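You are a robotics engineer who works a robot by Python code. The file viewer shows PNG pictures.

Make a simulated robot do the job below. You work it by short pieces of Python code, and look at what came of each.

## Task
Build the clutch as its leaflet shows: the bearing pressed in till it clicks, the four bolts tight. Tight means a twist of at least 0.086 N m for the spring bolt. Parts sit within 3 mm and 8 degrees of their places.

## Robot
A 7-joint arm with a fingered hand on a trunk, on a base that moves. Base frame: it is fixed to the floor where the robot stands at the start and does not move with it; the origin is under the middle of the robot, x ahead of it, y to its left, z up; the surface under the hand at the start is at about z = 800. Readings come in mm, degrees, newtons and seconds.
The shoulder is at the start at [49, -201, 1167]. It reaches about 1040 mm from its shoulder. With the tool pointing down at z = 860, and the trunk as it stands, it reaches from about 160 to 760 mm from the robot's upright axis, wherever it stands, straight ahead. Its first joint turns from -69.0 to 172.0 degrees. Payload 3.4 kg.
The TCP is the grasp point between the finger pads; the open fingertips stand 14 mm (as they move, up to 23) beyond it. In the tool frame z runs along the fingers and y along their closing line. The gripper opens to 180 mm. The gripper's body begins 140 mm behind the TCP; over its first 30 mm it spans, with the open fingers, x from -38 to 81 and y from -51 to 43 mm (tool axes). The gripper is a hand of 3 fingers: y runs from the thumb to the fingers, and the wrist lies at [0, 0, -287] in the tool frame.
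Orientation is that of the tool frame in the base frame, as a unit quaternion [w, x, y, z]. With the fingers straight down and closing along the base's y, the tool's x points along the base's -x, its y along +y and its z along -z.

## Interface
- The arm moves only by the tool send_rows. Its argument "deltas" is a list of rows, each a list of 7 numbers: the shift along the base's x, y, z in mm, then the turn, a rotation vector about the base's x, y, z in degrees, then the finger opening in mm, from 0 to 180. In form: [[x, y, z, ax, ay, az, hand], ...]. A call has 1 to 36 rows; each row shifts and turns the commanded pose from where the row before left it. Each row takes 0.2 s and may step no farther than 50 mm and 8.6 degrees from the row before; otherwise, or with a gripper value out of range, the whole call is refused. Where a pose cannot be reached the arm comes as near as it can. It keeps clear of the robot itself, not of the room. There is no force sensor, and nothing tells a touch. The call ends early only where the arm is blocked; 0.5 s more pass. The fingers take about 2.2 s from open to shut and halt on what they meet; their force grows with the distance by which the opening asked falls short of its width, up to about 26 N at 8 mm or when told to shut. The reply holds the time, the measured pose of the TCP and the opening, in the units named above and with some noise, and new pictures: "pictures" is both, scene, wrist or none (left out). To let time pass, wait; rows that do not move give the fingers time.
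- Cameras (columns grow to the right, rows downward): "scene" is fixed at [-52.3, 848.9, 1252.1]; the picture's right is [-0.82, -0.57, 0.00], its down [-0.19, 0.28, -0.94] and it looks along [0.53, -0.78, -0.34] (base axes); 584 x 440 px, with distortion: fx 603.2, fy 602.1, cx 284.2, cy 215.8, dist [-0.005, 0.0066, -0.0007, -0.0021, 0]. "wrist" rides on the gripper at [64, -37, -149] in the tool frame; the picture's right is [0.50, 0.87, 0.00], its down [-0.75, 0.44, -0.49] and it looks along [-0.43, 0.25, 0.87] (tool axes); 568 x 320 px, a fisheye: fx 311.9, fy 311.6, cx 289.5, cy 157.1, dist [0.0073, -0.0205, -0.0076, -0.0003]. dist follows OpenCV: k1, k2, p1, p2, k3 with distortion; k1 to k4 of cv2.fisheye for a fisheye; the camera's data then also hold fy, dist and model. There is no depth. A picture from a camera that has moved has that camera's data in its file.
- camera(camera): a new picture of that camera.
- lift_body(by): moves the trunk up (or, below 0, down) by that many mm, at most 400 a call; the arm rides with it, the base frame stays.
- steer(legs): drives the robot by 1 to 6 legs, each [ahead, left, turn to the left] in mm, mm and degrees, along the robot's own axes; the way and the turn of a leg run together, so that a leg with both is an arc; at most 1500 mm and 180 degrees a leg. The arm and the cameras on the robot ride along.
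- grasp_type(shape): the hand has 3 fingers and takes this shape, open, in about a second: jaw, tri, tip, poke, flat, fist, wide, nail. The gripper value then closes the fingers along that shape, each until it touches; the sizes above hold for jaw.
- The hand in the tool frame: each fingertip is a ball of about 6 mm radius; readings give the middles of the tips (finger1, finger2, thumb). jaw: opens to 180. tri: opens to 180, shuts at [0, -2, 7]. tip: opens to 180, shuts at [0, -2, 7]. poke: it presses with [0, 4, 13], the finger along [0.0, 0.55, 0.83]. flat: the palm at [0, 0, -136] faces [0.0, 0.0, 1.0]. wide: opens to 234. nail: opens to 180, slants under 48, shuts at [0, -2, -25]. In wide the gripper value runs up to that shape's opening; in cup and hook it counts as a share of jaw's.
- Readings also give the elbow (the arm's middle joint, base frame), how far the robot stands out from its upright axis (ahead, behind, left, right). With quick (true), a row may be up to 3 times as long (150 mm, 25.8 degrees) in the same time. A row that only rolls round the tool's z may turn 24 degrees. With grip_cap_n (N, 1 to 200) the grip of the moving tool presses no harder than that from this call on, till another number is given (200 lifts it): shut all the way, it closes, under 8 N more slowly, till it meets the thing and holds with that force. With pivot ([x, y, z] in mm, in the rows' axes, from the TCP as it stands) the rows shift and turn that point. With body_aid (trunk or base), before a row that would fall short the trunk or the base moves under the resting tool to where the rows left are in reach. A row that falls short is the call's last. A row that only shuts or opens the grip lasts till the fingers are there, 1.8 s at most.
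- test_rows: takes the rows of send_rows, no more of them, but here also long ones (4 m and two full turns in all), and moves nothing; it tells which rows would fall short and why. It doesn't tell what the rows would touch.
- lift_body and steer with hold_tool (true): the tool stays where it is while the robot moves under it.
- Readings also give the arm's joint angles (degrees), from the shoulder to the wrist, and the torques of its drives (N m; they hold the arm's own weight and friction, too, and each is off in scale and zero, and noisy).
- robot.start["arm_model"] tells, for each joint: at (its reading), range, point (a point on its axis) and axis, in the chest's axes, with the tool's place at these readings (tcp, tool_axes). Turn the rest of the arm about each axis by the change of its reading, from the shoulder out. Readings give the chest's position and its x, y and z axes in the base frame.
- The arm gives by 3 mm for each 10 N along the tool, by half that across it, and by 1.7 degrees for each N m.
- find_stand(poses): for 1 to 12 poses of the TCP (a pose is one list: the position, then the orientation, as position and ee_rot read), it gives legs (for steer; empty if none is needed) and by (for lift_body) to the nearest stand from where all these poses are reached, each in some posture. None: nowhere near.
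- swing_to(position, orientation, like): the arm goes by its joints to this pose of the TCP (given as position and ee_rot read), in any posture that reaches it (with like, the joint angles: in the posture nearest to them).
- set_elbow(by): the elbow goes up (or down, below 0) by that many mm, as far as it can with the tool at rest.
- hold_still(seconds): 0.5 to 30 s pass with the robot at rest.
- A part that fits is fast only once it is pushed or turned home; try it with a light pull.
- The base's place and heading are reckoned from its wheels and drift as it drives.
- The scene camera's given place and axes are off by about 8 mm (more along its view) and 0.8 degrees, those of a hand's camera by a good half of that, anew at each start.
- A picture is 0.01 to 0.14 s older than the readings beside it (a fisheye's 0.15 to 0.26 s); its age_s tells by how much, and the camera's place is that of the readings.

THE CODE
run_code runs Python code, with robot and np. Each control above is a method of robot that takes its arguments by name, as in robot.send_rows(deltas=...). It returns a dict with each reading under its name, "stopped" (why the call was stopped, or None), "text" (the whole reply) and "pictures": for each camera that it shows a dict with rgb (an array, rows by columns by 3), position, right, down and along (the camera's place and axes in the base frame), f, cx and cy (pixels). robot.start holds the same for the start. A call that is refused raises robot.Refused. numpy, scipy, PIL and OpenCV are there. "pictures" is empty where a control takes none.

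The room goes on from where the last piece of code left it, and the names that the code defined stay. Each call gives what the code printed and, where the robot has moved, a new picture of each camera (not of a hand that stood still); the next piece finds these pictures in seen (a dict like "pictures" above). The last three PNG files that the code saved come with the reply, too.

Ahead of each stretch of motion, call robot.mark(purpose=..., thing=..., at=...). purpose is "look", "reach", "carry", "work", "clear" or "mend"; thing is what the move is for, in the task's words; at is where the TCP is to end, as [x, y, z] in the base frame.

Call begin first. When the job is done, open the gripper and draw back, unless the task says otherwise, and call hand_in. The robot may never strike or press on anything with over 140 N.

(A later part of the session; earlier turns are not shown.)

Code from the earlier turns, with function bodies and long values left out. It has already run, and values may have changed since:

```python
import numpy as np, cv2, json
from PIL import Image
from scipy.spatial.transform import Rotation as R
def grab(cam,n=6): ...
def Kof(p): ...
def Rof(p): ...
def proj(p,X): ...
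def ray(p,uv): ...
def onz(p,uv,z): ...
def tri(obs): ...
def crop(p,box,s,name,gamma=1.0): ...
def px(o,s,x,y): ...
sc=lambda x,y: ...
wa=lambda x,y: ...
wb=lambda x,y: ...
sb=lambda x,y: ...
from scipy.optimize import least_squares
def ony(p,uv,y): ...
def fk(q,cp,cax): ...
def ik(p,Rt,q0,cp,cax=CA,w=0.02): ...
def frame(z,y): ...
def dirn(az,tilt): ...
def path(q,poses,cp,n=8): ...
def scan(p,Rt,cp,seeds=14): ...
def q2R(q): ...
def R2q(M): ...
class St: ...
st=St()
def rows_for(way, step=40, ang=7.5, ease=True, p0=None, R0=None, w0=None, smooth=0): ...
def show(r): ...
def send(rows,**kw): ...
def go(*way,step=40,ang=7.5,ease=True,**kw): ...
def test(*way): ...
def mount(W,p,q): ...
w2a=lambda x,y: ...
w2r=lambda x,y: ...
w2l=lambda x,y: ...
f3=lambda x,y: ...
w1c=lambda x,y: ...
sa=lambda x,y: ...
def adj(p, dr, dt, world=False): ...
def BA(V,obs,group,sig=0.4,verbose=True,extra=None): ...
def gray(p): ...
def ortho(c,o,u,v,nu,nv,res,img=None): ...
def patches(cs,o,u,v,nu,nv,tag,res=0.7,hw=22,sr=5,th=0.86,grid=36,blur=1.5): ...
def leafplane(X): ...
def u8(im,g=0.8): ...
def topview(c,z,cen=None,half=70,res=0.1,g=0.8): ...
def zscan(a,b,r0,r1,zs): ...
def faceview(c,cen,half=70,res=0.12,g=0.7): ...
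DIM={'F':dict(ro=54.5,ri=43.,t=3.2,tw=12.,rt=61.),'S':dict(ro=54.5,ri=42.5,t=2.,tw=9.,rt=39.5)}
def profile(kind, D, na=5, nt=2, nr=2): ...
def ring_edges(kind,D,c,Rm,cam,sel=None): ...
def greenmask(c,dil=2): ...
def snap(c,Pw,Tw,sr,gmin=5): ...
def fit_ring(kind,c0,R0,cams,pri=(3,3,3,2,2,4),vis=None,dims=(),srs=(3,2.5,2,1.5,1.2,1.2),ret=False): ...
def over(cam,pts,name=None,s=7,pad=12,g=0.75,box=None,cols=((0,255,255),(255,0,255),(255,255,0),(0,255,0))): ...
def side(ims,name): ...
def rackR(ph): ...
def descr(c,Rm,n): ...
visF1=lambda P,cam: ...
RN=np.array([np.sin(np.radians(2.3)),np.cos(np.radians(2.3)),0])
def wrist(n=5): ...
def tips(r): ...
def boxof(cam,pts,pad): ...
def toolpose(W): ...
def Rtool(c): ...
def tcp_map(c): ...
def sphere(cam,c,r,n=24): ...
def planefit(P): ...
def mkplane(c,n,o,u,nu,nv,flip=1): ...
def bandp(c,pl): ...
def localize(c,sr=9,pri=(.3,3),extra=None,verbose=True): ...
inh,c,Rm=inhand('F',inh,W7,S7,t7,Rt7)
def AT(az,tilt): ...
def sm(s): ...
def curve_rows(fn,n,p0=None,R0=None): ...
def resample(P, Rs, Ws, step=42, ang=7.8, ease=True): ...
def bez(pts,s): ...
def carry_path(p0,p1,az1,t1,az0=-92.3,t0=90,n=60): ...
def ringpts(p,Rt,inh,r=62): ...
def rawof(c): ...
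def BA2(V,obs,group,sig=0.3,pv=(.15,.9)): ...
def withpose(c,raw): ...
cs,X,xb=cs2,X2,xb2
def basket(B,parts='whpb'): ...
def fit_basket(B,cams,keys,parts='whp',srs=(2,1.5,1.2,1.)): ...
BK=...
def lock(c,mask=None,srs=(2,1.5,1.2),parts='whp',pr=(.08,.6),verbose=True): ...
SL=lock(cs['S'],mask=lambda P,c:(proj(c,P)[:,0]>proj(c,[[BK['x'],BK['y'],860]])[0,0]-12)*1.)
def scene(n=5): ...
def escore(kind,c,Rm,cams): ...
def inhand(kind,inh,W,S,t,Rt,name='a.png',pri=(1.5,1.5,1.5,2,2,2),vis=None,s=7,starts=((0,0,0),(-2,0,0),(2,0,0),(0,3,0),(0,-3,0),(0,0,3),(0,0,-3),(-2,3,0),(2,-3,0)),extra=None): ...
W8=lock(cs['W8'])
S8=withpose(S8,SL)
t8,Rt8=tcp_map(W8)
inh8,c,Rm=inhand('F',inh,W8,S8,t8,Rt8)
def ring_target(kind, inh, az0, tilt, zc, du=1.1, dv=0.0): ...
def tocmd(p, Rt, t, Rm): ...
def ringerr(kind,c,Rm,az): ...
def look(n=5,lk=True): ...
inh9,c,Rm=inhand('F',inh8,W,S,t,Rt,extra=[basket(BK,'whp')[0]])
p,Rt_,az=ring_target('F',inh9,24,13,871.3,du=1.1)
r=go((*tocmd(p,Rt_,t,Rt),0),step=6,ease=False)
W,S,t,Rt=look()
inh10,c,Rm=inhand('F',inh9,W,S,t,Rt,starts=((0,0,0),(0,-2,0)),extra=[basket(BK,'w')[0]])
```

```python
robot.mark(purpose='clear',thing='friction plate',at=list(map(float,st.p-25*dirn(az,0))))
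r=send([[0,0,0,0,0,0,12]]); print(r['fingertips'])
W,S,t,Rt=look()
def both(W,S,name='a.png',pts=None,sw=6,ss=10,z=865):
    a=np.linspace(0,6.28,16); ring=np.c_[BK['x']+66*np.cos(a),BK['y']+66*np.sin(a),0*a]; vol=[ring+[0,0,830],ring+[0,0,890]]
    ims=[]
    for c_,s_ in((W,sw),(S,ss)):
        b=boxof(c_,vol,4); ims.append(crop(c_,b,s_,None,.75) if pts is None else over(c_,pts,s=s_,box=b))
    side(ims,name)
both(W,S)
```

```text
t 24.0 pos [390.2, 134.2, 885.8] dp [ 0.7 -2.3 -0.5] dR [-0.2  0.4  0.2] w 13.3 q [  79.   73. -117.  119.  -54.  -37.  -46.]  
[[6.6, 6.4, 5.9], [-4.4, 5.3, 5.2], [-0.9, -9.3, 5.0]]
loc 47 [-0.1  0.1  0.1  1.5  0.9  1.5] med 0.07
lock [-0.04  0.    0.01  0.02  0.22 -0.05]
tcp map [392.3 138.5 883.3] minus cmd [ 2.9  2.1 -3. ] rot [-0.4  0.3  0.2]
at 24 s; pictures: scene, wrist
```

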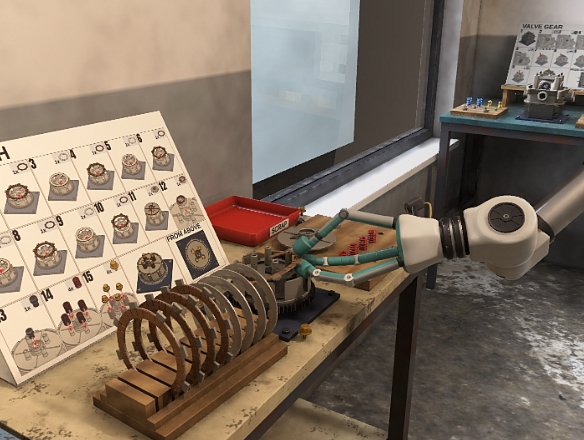

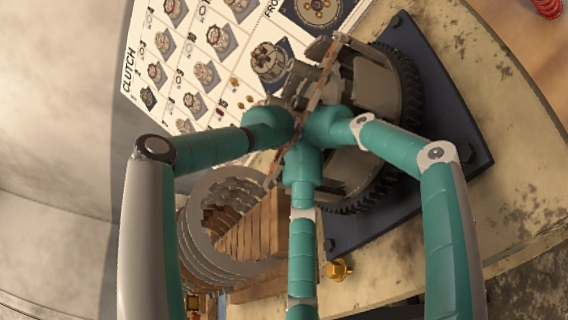

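View /workdir/runs/start0/a.png

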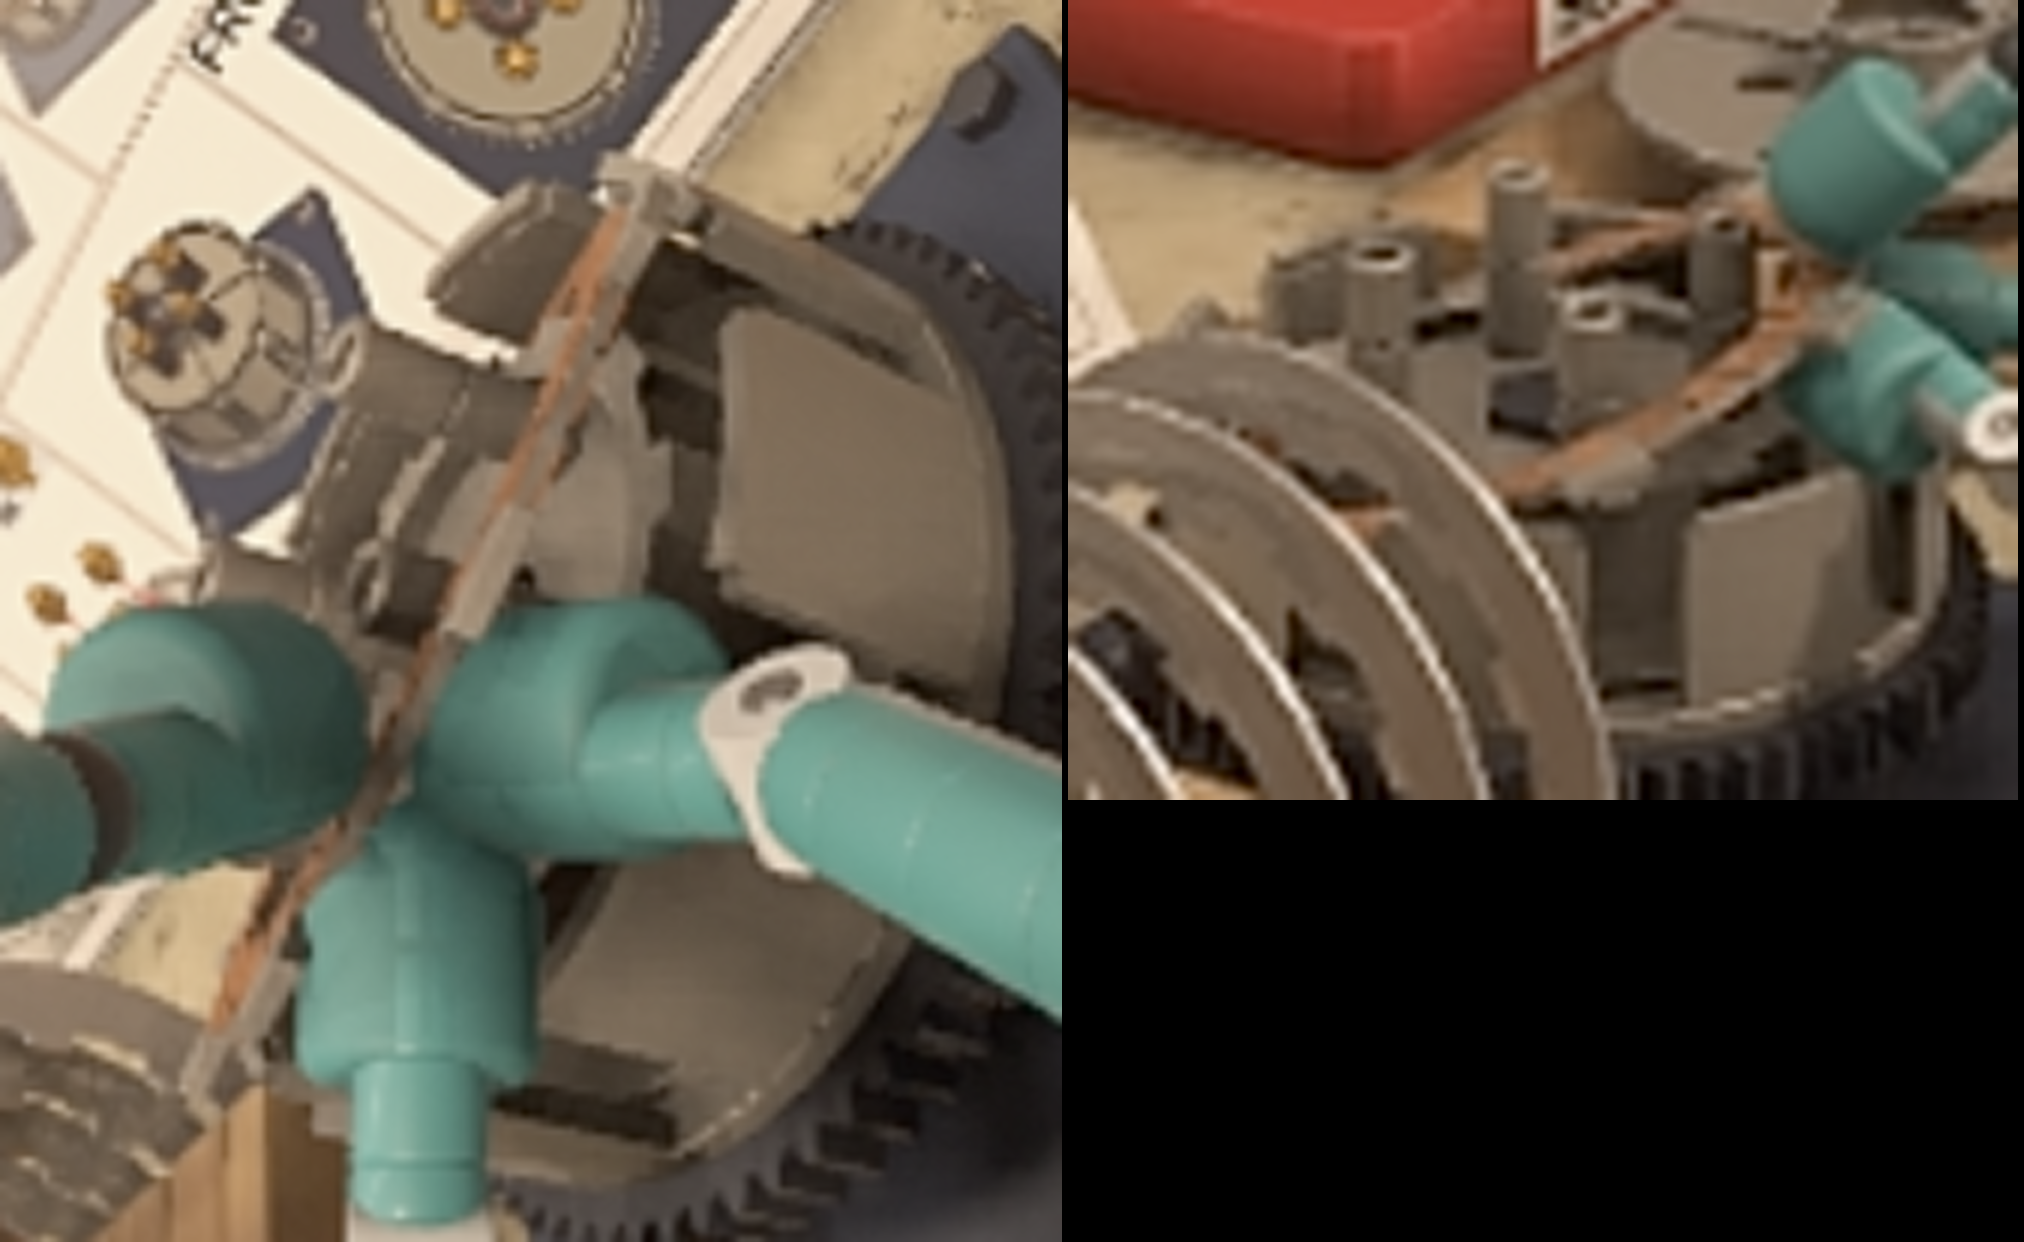

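```python
def side(ims,name):
    h=max(i.shape[0] for i in ims); im=Image.fromarray(np.hstack([np.pad(i,((0,h-i.shape[0]),(0,6),(0,0))) for i in ims]))
    k=min(1,1900/im.width,1900/im.height); (im.resize((int(im.width*k),int(im.height*k)),Image.LANCZOS) if k<1 else im).save(name)
print(r['fingertips'])
d=dirn(az,0)
r=go((st.p-14*d,None,16),step=4,ease=False); print(r['fingertips'])
W,S,t,Rt=look(); both(W,S)
```

```text
[[6.6, 6.4, 5.9], [-4.4, 5.3, 5.2], [-0.9, -9.3, 5.0]]
t 25.4 pos [378.7, 129.0, 886.3] dp [ 2.2 -2.2  0. ] dR [-0.1  0.3  0.2] w 15.6 q [  78.   74. -117.  120.  -55.  -37.  -45.]  
[[12.1, 7.2, 7.1], [-11.1, 7.3, 7.5], [-0.7, -13.8, 6.7]]
loc 45 [-0.3  0.1 -0.  -0.7  1.9  1.6] med 0.06
lock [-0.03  0.    0.    0.59  0.25 -0.58]
tcp map [380.  133.6 883.6] minus cmd [ 3.5  2.5 -2.6] rot [-0.4  0.4  0.1]
at 25 s; pictures: scene, wrist, a.png
```

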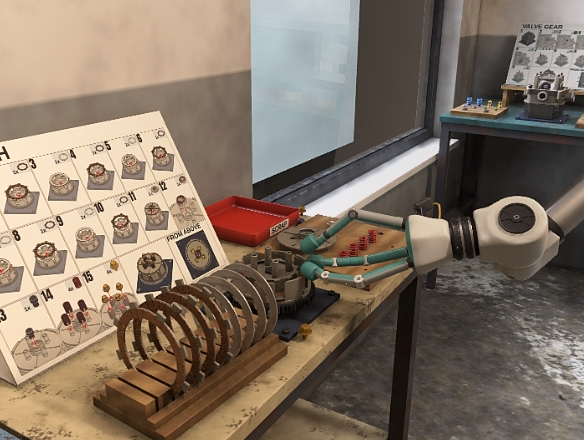

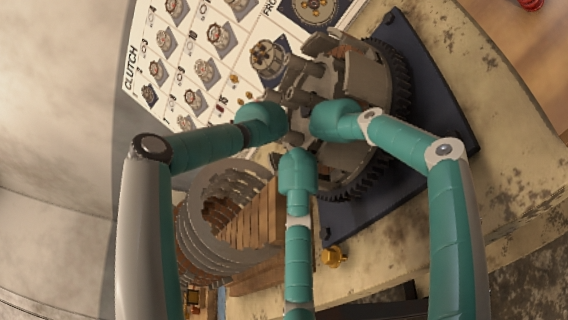

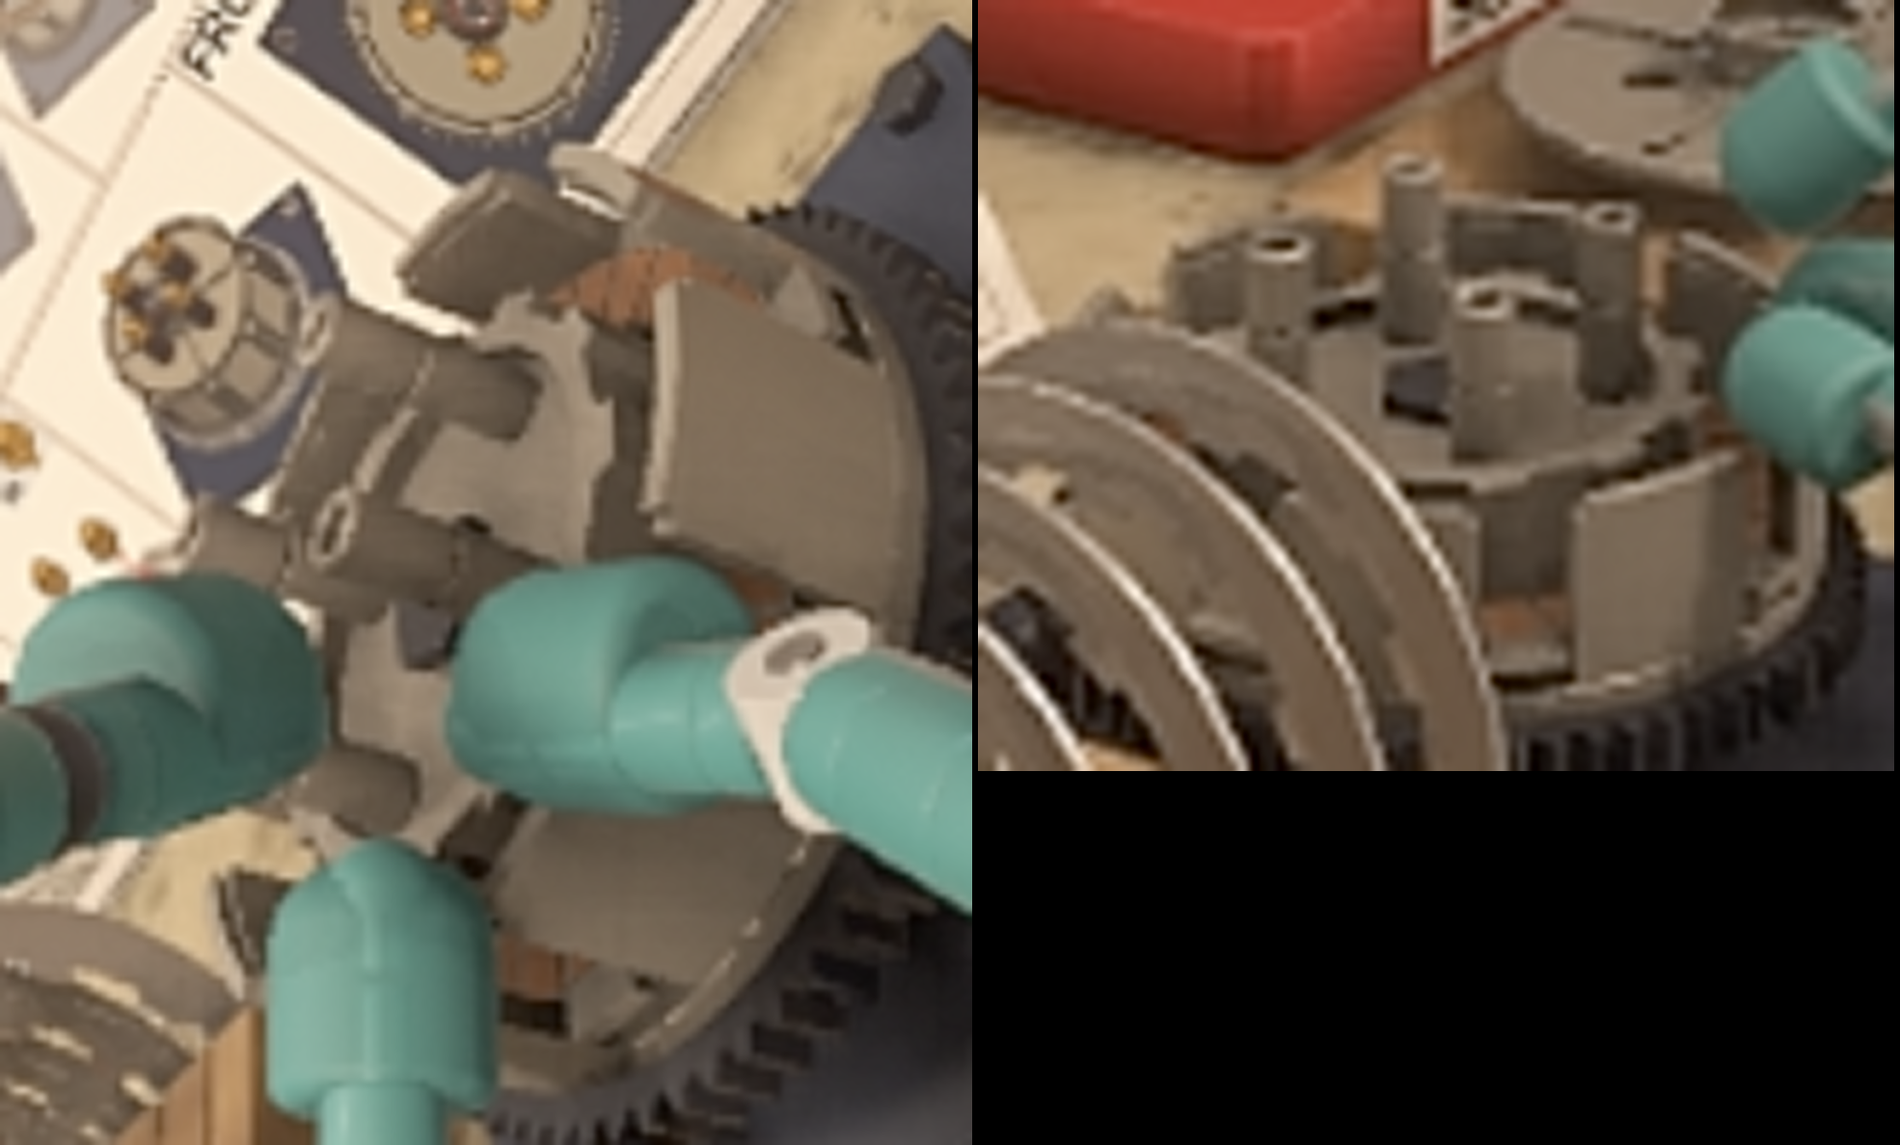

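```python
def seated(kind,z):
    return np.array([BK['x'],BK['y'],z]),R.from_euler('z',BK['yaw'],degrees=True).as_matrix()
def toptabs(z,kind='F'):
    P,T,N,tag=profile(kind,DIM[kind]); c,Rm=seated(kind,z); return P[tag<3]@Rm.T+c
both(W,S,'a.png',[toptabs(838)],sw=7,ss=12)
RK={}
for i in range(1,9):
    kind='F' if i<5 else 'S'; c0=np.array([410.0,464.4,870.3 if i<5 else 865.])-24.05*i*RN
    cams=[cs[n] for n in(('S','W3','W1','W4') if i<5 else('S','W2','W1','W4','W8'))]
    c,Rm,_,sco=fit_ring(kind,c0,rackR(22.5),cams,pri=(1,1,1,.5,.5,1),vis=visF1,srs=(2,1.5,1.2,1.)); RK[i]=(c,Rm); print(i,descr(c,Rm,8 if i<5 else 12),round(sco))
```

```text
1 c [408.8 440.1 870.6] yaw 2.1 lean 0.0 phase 22.6 296
2 c [408.  416.1 870.5] yaw 2.1 lean 0.0 phase 22.5 348
3 c [407.3 392.  870.9] yaw 2.1 lean 0.1 phase 22.5 348
4 c [406.2 368.1 870.8] yaw 2.3 lean -0.2 phase 22.8 312
5 c [405.1 344.1 865.2] yaw 2.5 lean 0.1 phase 23.1 192
6 c [404.3 320.3 865.1] yaw 2.5 lean -0.1 phase 22.7 196
7 c [403.5 296.3 865.1] yaw 2.7 lean -0.1 phase 22.4 188
8 c [403.  272.1 864.8] yaw 2.2 lean -0.1 phase 22.2 211
at 25 s; pictures: a.png
```

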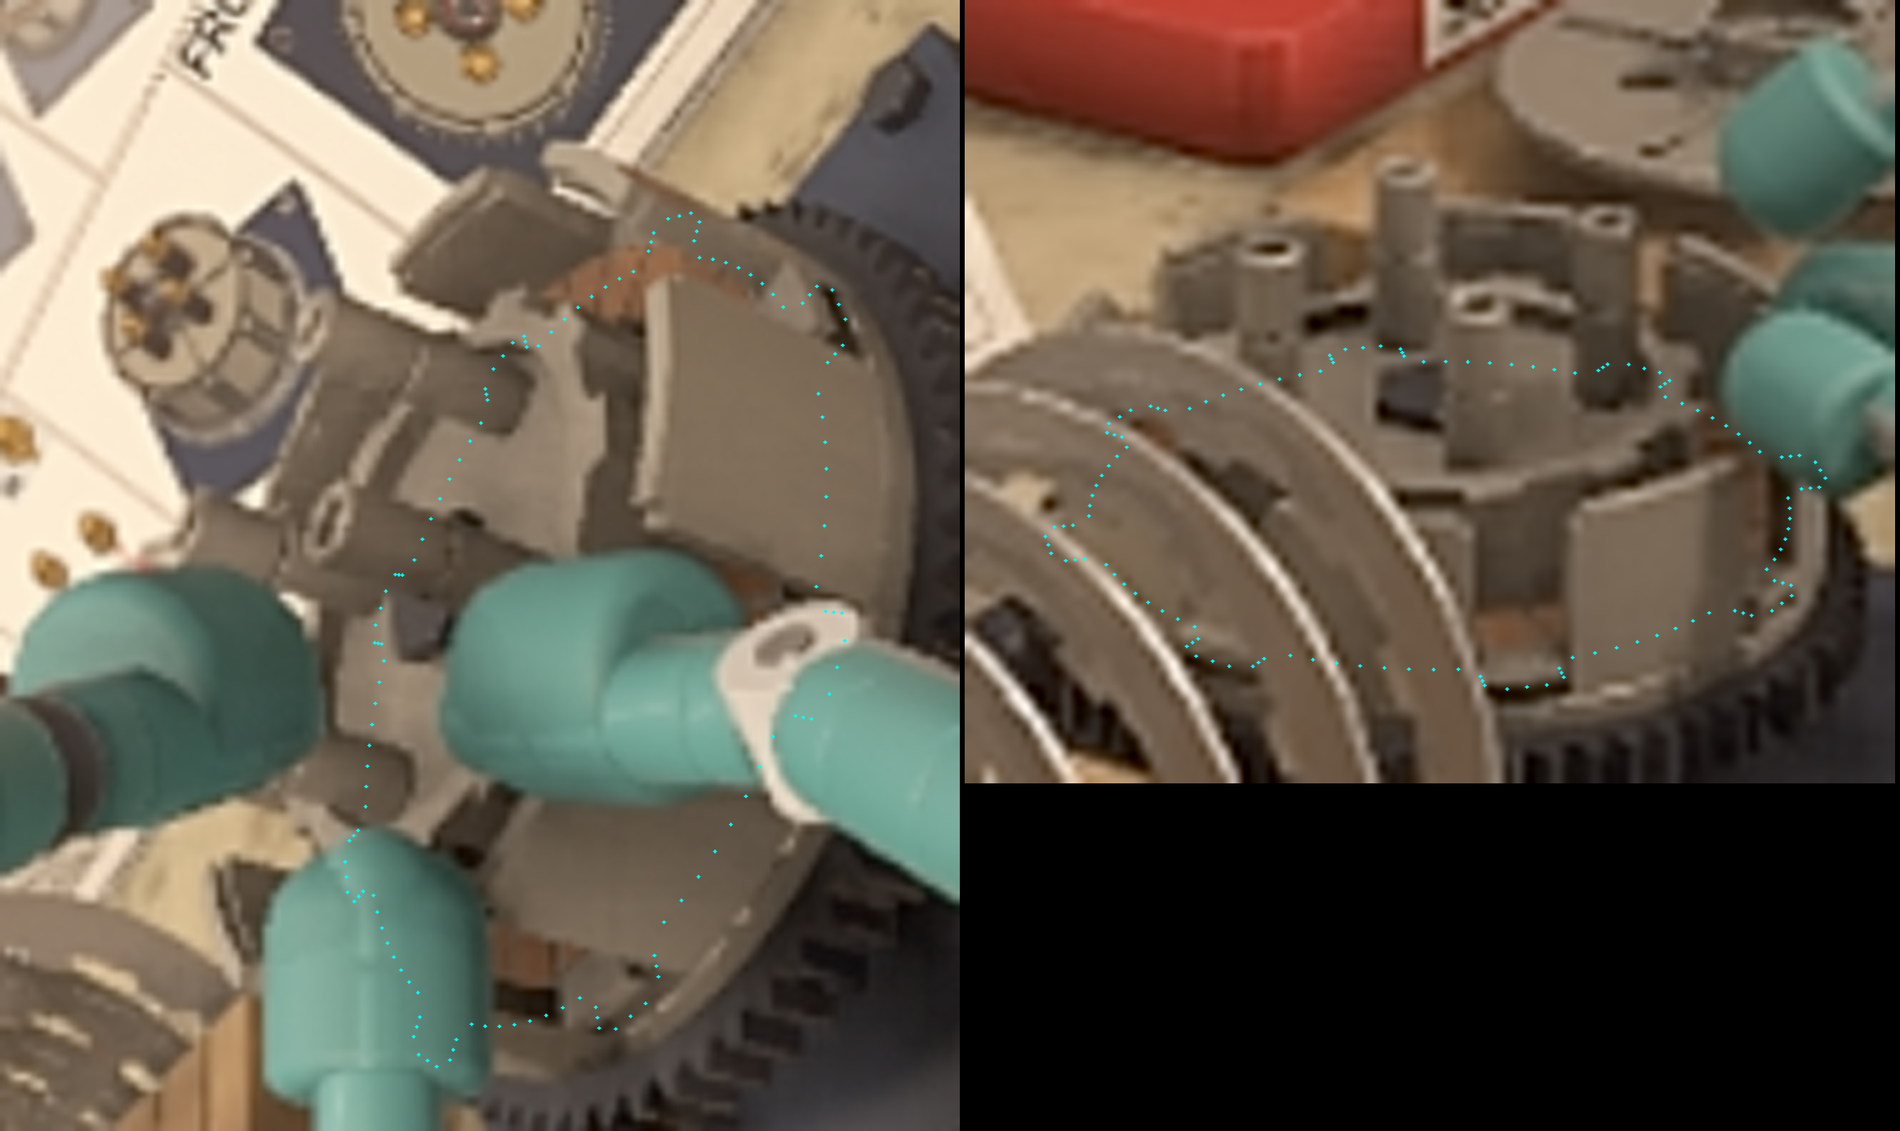

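```python
RN=np.array([np.sin(np.radians(2.2)),np.cos(np.radians(2.2)),0]); RP=AT(-92.2,90)
print('offset seen in top picks',tcp_map(cs['W6'])[0]-[409,466.9,930.3],tcp_map(cs['W5'])[0]-[409.8,467.1,941.6],tcp_map(cs['W3'])[0]-[418,400,975])
OFF=np.array([2.,1.8,-3.])
def aztilt(Rm):
    x=Rm[:,0]; az=np.degrees(np.arctan2(x[0],-x[1])); return az,np.degrees(np.arctan2(-Rm[2,2],Rm[:2,2]@dirn(az,0)[:2]))
def blendR(R0,R1,s):
    a0,t0=aztilt(R0); a1,t1=aztilt(R1); e0=R.from_matrix(AT(a0,t0).T@R0).as_rotvec(); e1=R.from_matrix(AT(a1,t1).T@R1).as_rotvec()
    return AT(a0+(a1-a0)*s,t0+(t1-t0)*s)@R.from_rotvec(e0*(1-s)+e1*s).as_matrix()
def pickpos(i): return RK[i][0]+2*RN+[0,0,50+6.5]
def to_rack(i,pre=None):
    p0=st.p.copy(); p1=pickpos(i)-OFF+[0,0,20]; P=[];Rs=[];Ws=[]
    for s_ in np.linspace(0,1,60):
        P.append(bez([p0,p0+[-8,-3,75],np.r_[p1[0]-5,p1[1]-.3*(p1[1]-p0[1]),985],p1+[0,0,25],p1],s_)); Rs.append(blendR(st.R,RP,s_)); Ws.append(st.w+(18-st.w)*s_)
    return resample(P,Rs,Ws),P,Rs
rows,P,Rs=to_rack(8); print(np.array(P)[::8]); print(len(rows),robot.test_rows(deltas=rows)['text'])
robot.mark(purpose='reach',thing='steel plate',at=list(map(float,pickpos(8)-OFF)))
r=send(rows); print(r['fingertips'])
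W,S,t,Rt=look(lk=False); T=np.array(r['fingertips'])@Rt.T+t
side([over(cm,[ring_edges('S',DIM['S'],*RK[8],cm)[0]]+[sphere(cm,q,6) for q in T],s=6,pad=20) for cm in(W,S)],'a.png')
```

```text
offset seen in top picks [ 2.7  1.1 -3.8] [ 1.8  0.9 -3.2] [ 1.   2.  -2.7]
[[376.5 131.2 886.3]
 [375.6 139.5 921.4]
 [379.3 162.  946.1]
 [385.2 191.1 961.1]
 [391.4 220.5 967.6]
 [396.4 245.6 966.9]
 [399.7 263.2 960.2]
 [401.  271.6 949.2]]
19 every row is in reach
fingertips at the last pose, as now bent (base frame): [[390.0, 279.0, 937.0], [413.0, 278.0, 937.0], [401.0, 257.0, 937.0]]
t 29.8 pos [401.9, 271.3, 943.9] dp [ 0.8 -1.  -0.4] dR [ 0.1 -0.  -0.1] w 18.4 q [104.  27. -91.  95.  98. -92. -20.]  
[[12.8, 7.1, 7.6], [-13.0, 8.0, 6.0], [0.2, -15.1, 7.2]]
loc 38 [ 0.   0.1  0.3 -0.3  0.1  0.5] med 0.05
tcp map [403.1 274.  941.5] minus cmd [ 2.   1.7 -2.8] rot [0.1 0.2 0.2]
at 30 s; pictures: scene, wrist, a.png
```

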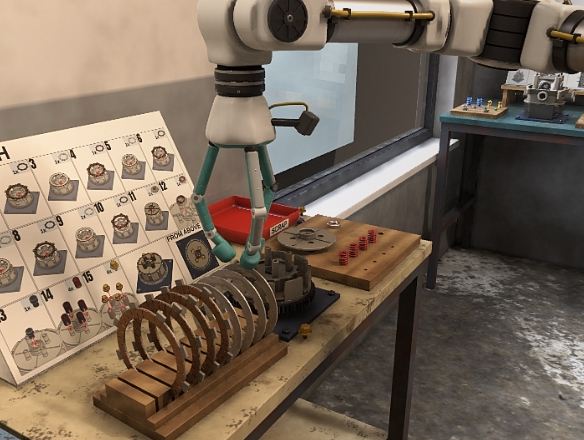

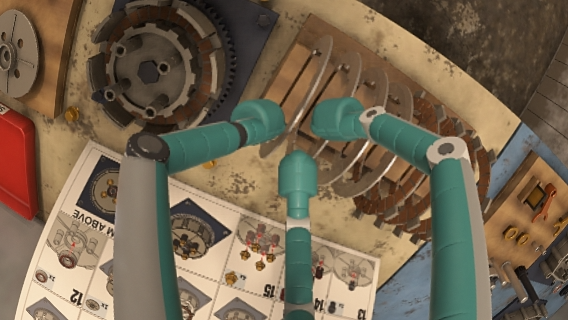

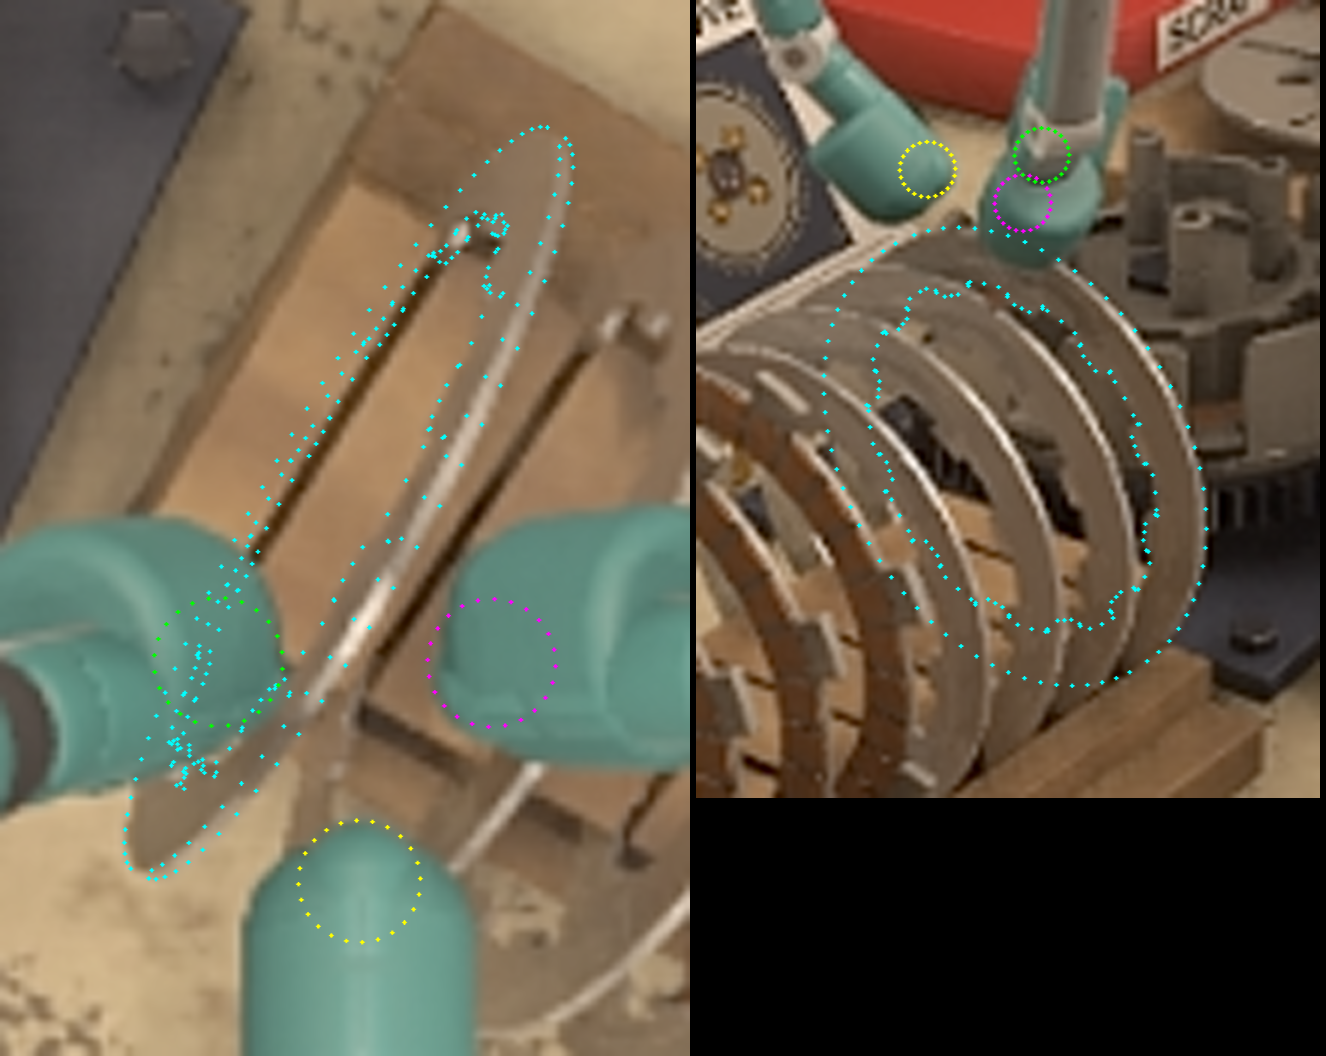

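```python
def pinch(i,t):
    go((st.p+(pickpos(i)-t),RP,18),step=9,ease=False)
    r=send([[0,-.8,0,0,0,0,0],[0,0,0,0,0,0,0],[0,0,0,0,0,0,0]]); print(r['fingertips']); return r
r=pinch(8,t)
robot.mark(purpose='carry',thing='steel plate',at=[390,136,886])
r=go((st.p+[0,0,8],None,0),(st.p+[0,0,40],None,0),(st.p+[0,0,120],None,0),step=32); print(r['fingertips'])
W,S,t,Rt=look(lk=False)
inh0=(np.array([0,-1,54.]),RP.T@rackR(22.5))
inh,c,Rm=inhand('S',inh0,W,S,t,Rt)
```

```text
t 31.1 pos [402.1, 271.9, 924.7] dp [ 1.1 -0.5  0.6] dR [ 0.2  0.1 -0.1] w 18.4 q [103.  27. -93.  96.  97. -90. -20.]  
t 32.9 pos [401.5, 271.3, 923.9] dp [ 0.5 -0.3 -0.2] dR [ 0.2  0.1 -0.1] w 3.3 q [103.  27. -93.  96.  97. -90. -20.]  
[[2.9, 2.1, 5.6], [-3.1, 2.8, 6.1], [0.2, -5.3, 4.5]]
t 34.7 pos [401.9, 269.8, 1045.0] dp [ 0.9 -1.8  0.9] dR [ 0.2  0.1 -0.1] w 3.3 q [112.  25. -88.  90. 105. -99. -22.]  
[[2.9, 2.1, 5.6], [-3.1, 2.8, 6.1], [0.2, -5.3, 4.5]]
loc 59 [ 0.  -0.1 -0.   0.4  1.4 -0. ] med 0.07
tcp map [ 402.8  274.6 1040.8] minus cmd [ 1.7  3.  -3.2] rot [ 0.1  0.1 -0. ]
in hand: centre [ 0.2 -4.4 54.2] sag -3.7 roll -0.7 phase 22.7 score 180
at 35 s; pictures: scene, wrist, a.png
```

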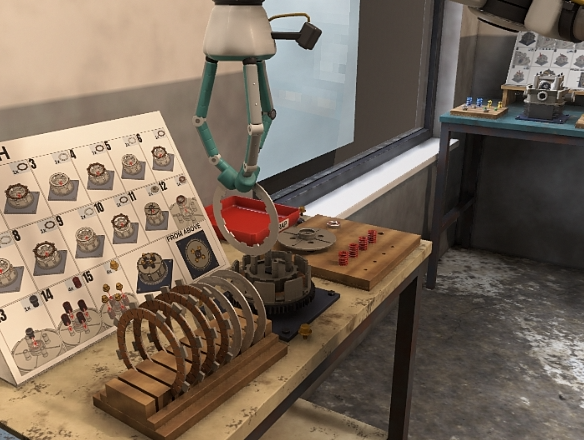

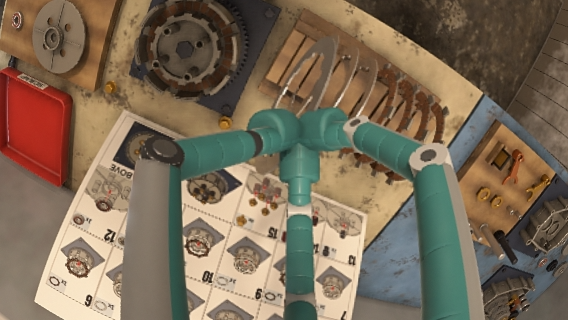

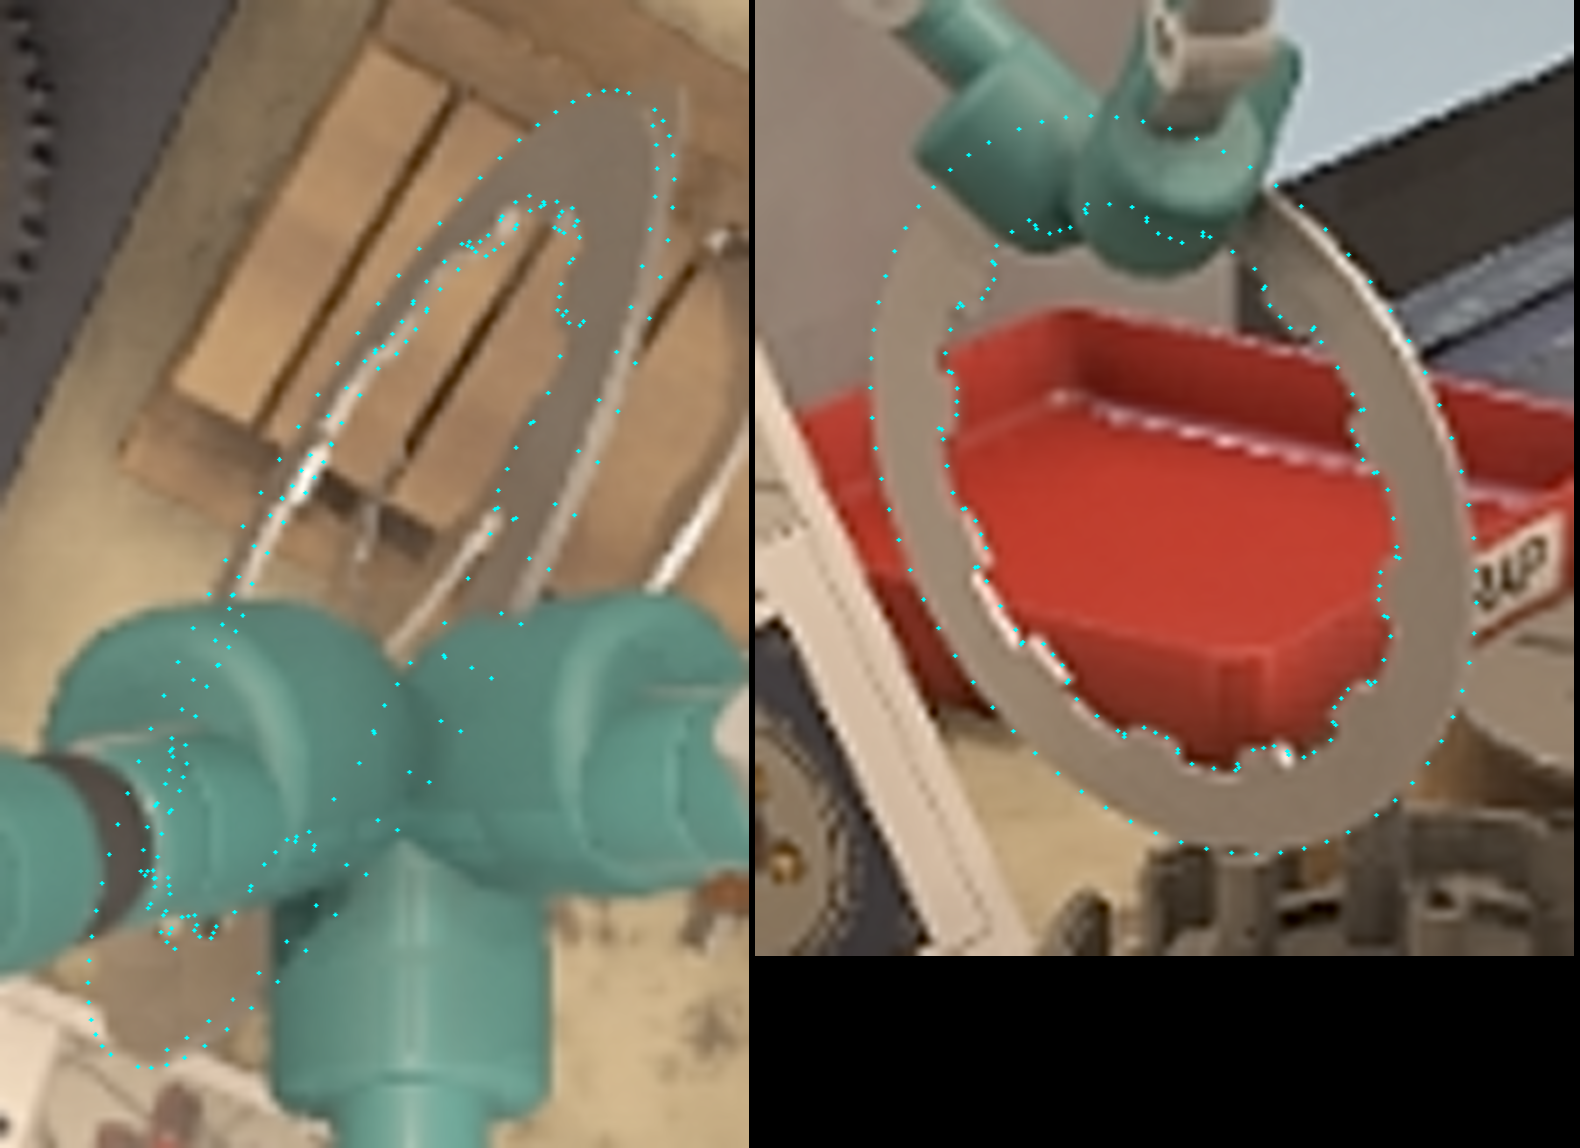

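```python
OFFL=np.array([2.9,1.6,-3.6]); ROTL=R.from_rotvec(np.radians([-.3,.25,.2])).as_matrix()
def carry_rows(p1,R1,lift=0):
    p0=st.p.copy(); P=[];Rs=[]
    if lift:
        for z in np.linspace(0,lift-35,10,endpoint=False): P.append(p0+[0,0,z]); Rs.append(st.R)
    a=p0+[0,0,max(lift-35,0)]; top=p0+[0,0,lift]
    for s_ in np.linspace(0,1,70):
        ctrl=[a,top+[0,0,25 if lift else 0],top+[-10,-.3*(p0[1]-p1[1]),15],np.r_[p1[0]-5,p1[1]+.05*(p0[1]-p1[1]),top[2]-15],p1+[0,0,35],p1]
        P.append(bez(ctrl,s_)); Rs.append(blendR(st.R,R1,np.clip((s_-.13)/.87,0,1) if lift else s_))
    return resample(P,Rs,np.zeros(len(P))),P,Rs
def clear(P,Rs,inh,left):
    m=99;mb=99
    for p,Rt in zip(P,Rs):
        q=ringpts(p+OFF,Rt,inh)
        for i in left:
            e=q-RK[i][0]; a=e@RN; rad=np.linalg.norm(e-np.outer(a,RN),axis=1); m=min(m,np.hypot(a,np.maximum(rad-(62 if i<5 else 55),0)).min())
        q=ringpts(p+OFF,Rt,inh,49)
        for k in('P1','P2','P3','P4'): mb=min(mb,np.hypot(np.linalg.norm((q-X[k])[:,:2],axis=1),np.maximum(q[:,2]-884,0)).min())
    print('clear of plates %.0f, of post axes %.0f'%(m,mb))
left=[1,2,3,4,5,6,7]
p,Rt_,az=ring_target('S',inh,24,13,897); rows,P,Rs=carry_rows(p-OFFL,ROTL.T@Rt_); print(az,len(rows)); clear(P,Rs,inh,left); print(robot.test_rows(deltas=rows)['text'])
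r=send(rows); print(r['fingertips'])
W,S,t,Rt=look(); inh,c,Rm=inhand('S',inh,W,S,t,Rt,starts=[(dy,sg,ro) for dy in(0,-1.5) for sg in(0,4,8) for ro in(0,4)]); ringerr('S',c,Rm,az)
```

```text
24.487206436724904 19
clear of plates 32, of post axes 20
every row is in reach
fingertips at the last pose, as now bent (base frame): [[395.0, 132.0, 907.0], [393.0, 138.0, 907.0], [395.0, 136.0, 915.0]]
t 39.1 pos [388.5, 132.9, 912.7] dp [-0.8 -1.5  0.8] dR [-0.4  0.4 -0.2] w 3.2 q [  86.   76. -119.  124.  -43.  -31.  -61.]  
[[2.9, 2.1, 5.6], [-3.1, 2.8, 6.1], [0.7, -3.7, 5.0]]
loc 52 [-0.2 -0.1 -0.1  0.6  0.8  1.2] med 0.07
lock [ 0.02  0.   -0.01  0.04  0.15  0.1 ]
tcp map [390.8 136.6 908.9] minus cmd [ 1.5  2.2 -3. ] rot [-0.4  0.3 -0.3]
in hand: centre [-0.3 -3.6 54.7] sag -2.8 roll -0.5 phase 22.5 score 170
ring: far 0.32 left 1.14 z 896.5 tilt 14.0 side 0.2 turn -0.3
at 39 s; pictures: scene, wrist, a.png
```

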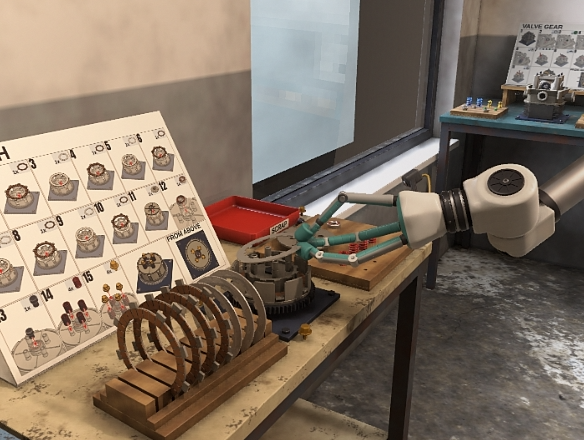

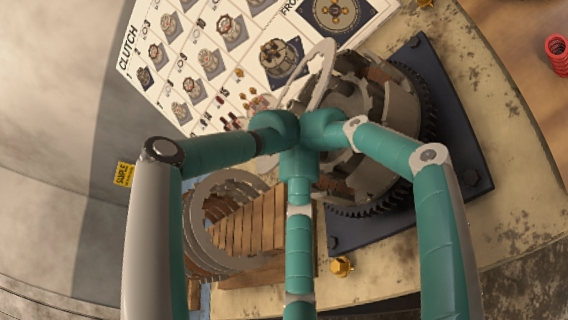

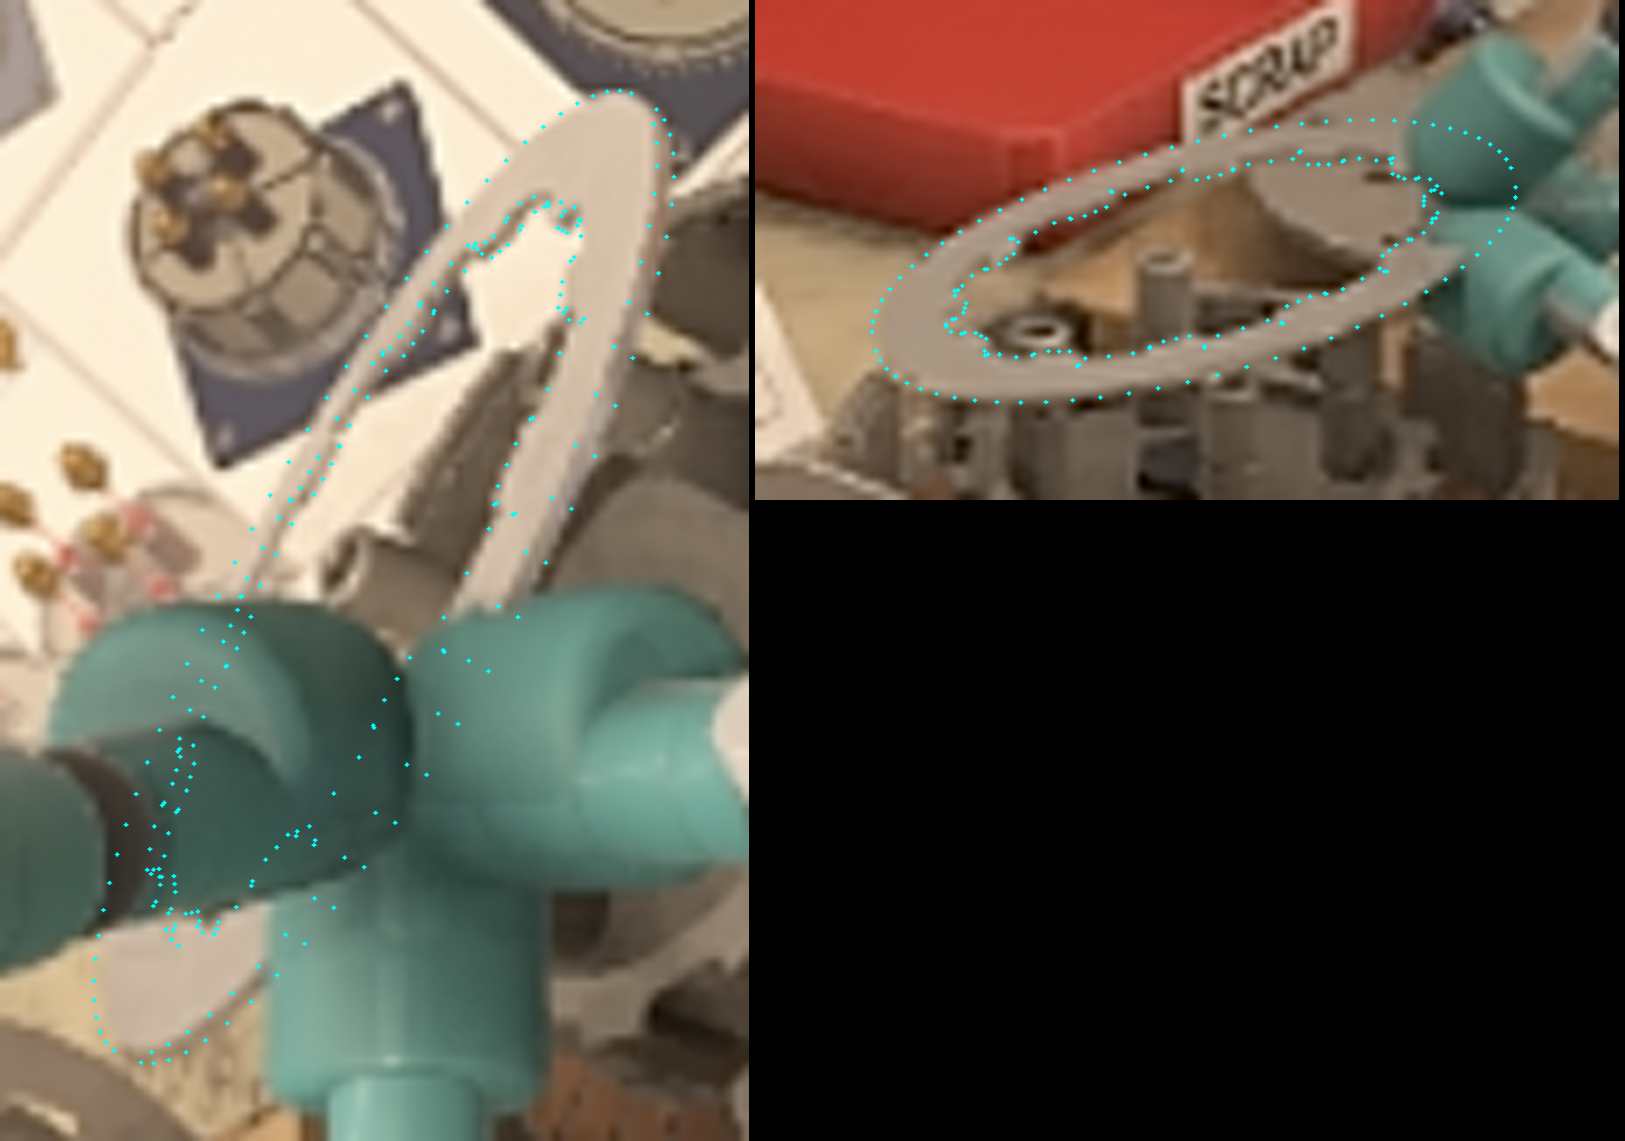

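```python
def lower(kind,inh,t,Rt,tilt,zc,du):
    p,Rt_,az=ring_target(kind,inh,24,tilt,zc,du=du); pc,Rc=tocmd(p,Rt_,t,Rt)
    r=go((pc+[0,0,12],Rc,0),(pc,Rc,0),step=8,ease=False); print(r['fingertips']); return az
az=lower('S',inh,t,Rt,15.5,868.3,1.7)
W,S,t,Rt=look(); inh2,c,Rm=inhand('S',inh,W,S,t,Rt,starts=((0,0,0),(0,-2,0)),extra=[basket(BK,'h')[0]]); ringerr('S',c,Rm,az); ringerr('S',t+Rt@inh[0],Rt@inh[1],az)
```

```text
t 40.3 pos [391.6, 132.2, 886.4] dp [ 0.1 -1.6  1.3] dR [0.1 0.7 0.1] w 3.2 q [  84.   75. -118.  121.  -45.  -29.  -58.]  
[[2.9, 2.1, 5.6], [-3.1, 2.8, 6.1], [0.7, -3.7, 5.0]]
loc 47 [-0.2  0.1  0.1  0.9  1.6  3.4] med 0.07
lock [ 0.   -0.02  0.   -0.    0.07 -0.16]
tcp map [394.4 136.5 885.5] minus cmd [2.9 2.7 0.4] rot [-0.1  0.4 -0. ]
in hand: centre [-0.4 -2.4 56. ] sag -3.0 roll 0.8 phase 24.2 score 126
ring: far 4.08 left 0.30 z 870.3 tilt 15.3 side 1.0 turn -1.3
ring: far 3.25 left 0.16 z 871.8 tilt 15.5 side -0.3 turn 0.3
at 40 s; pictures: scene, wrist, a.png
```

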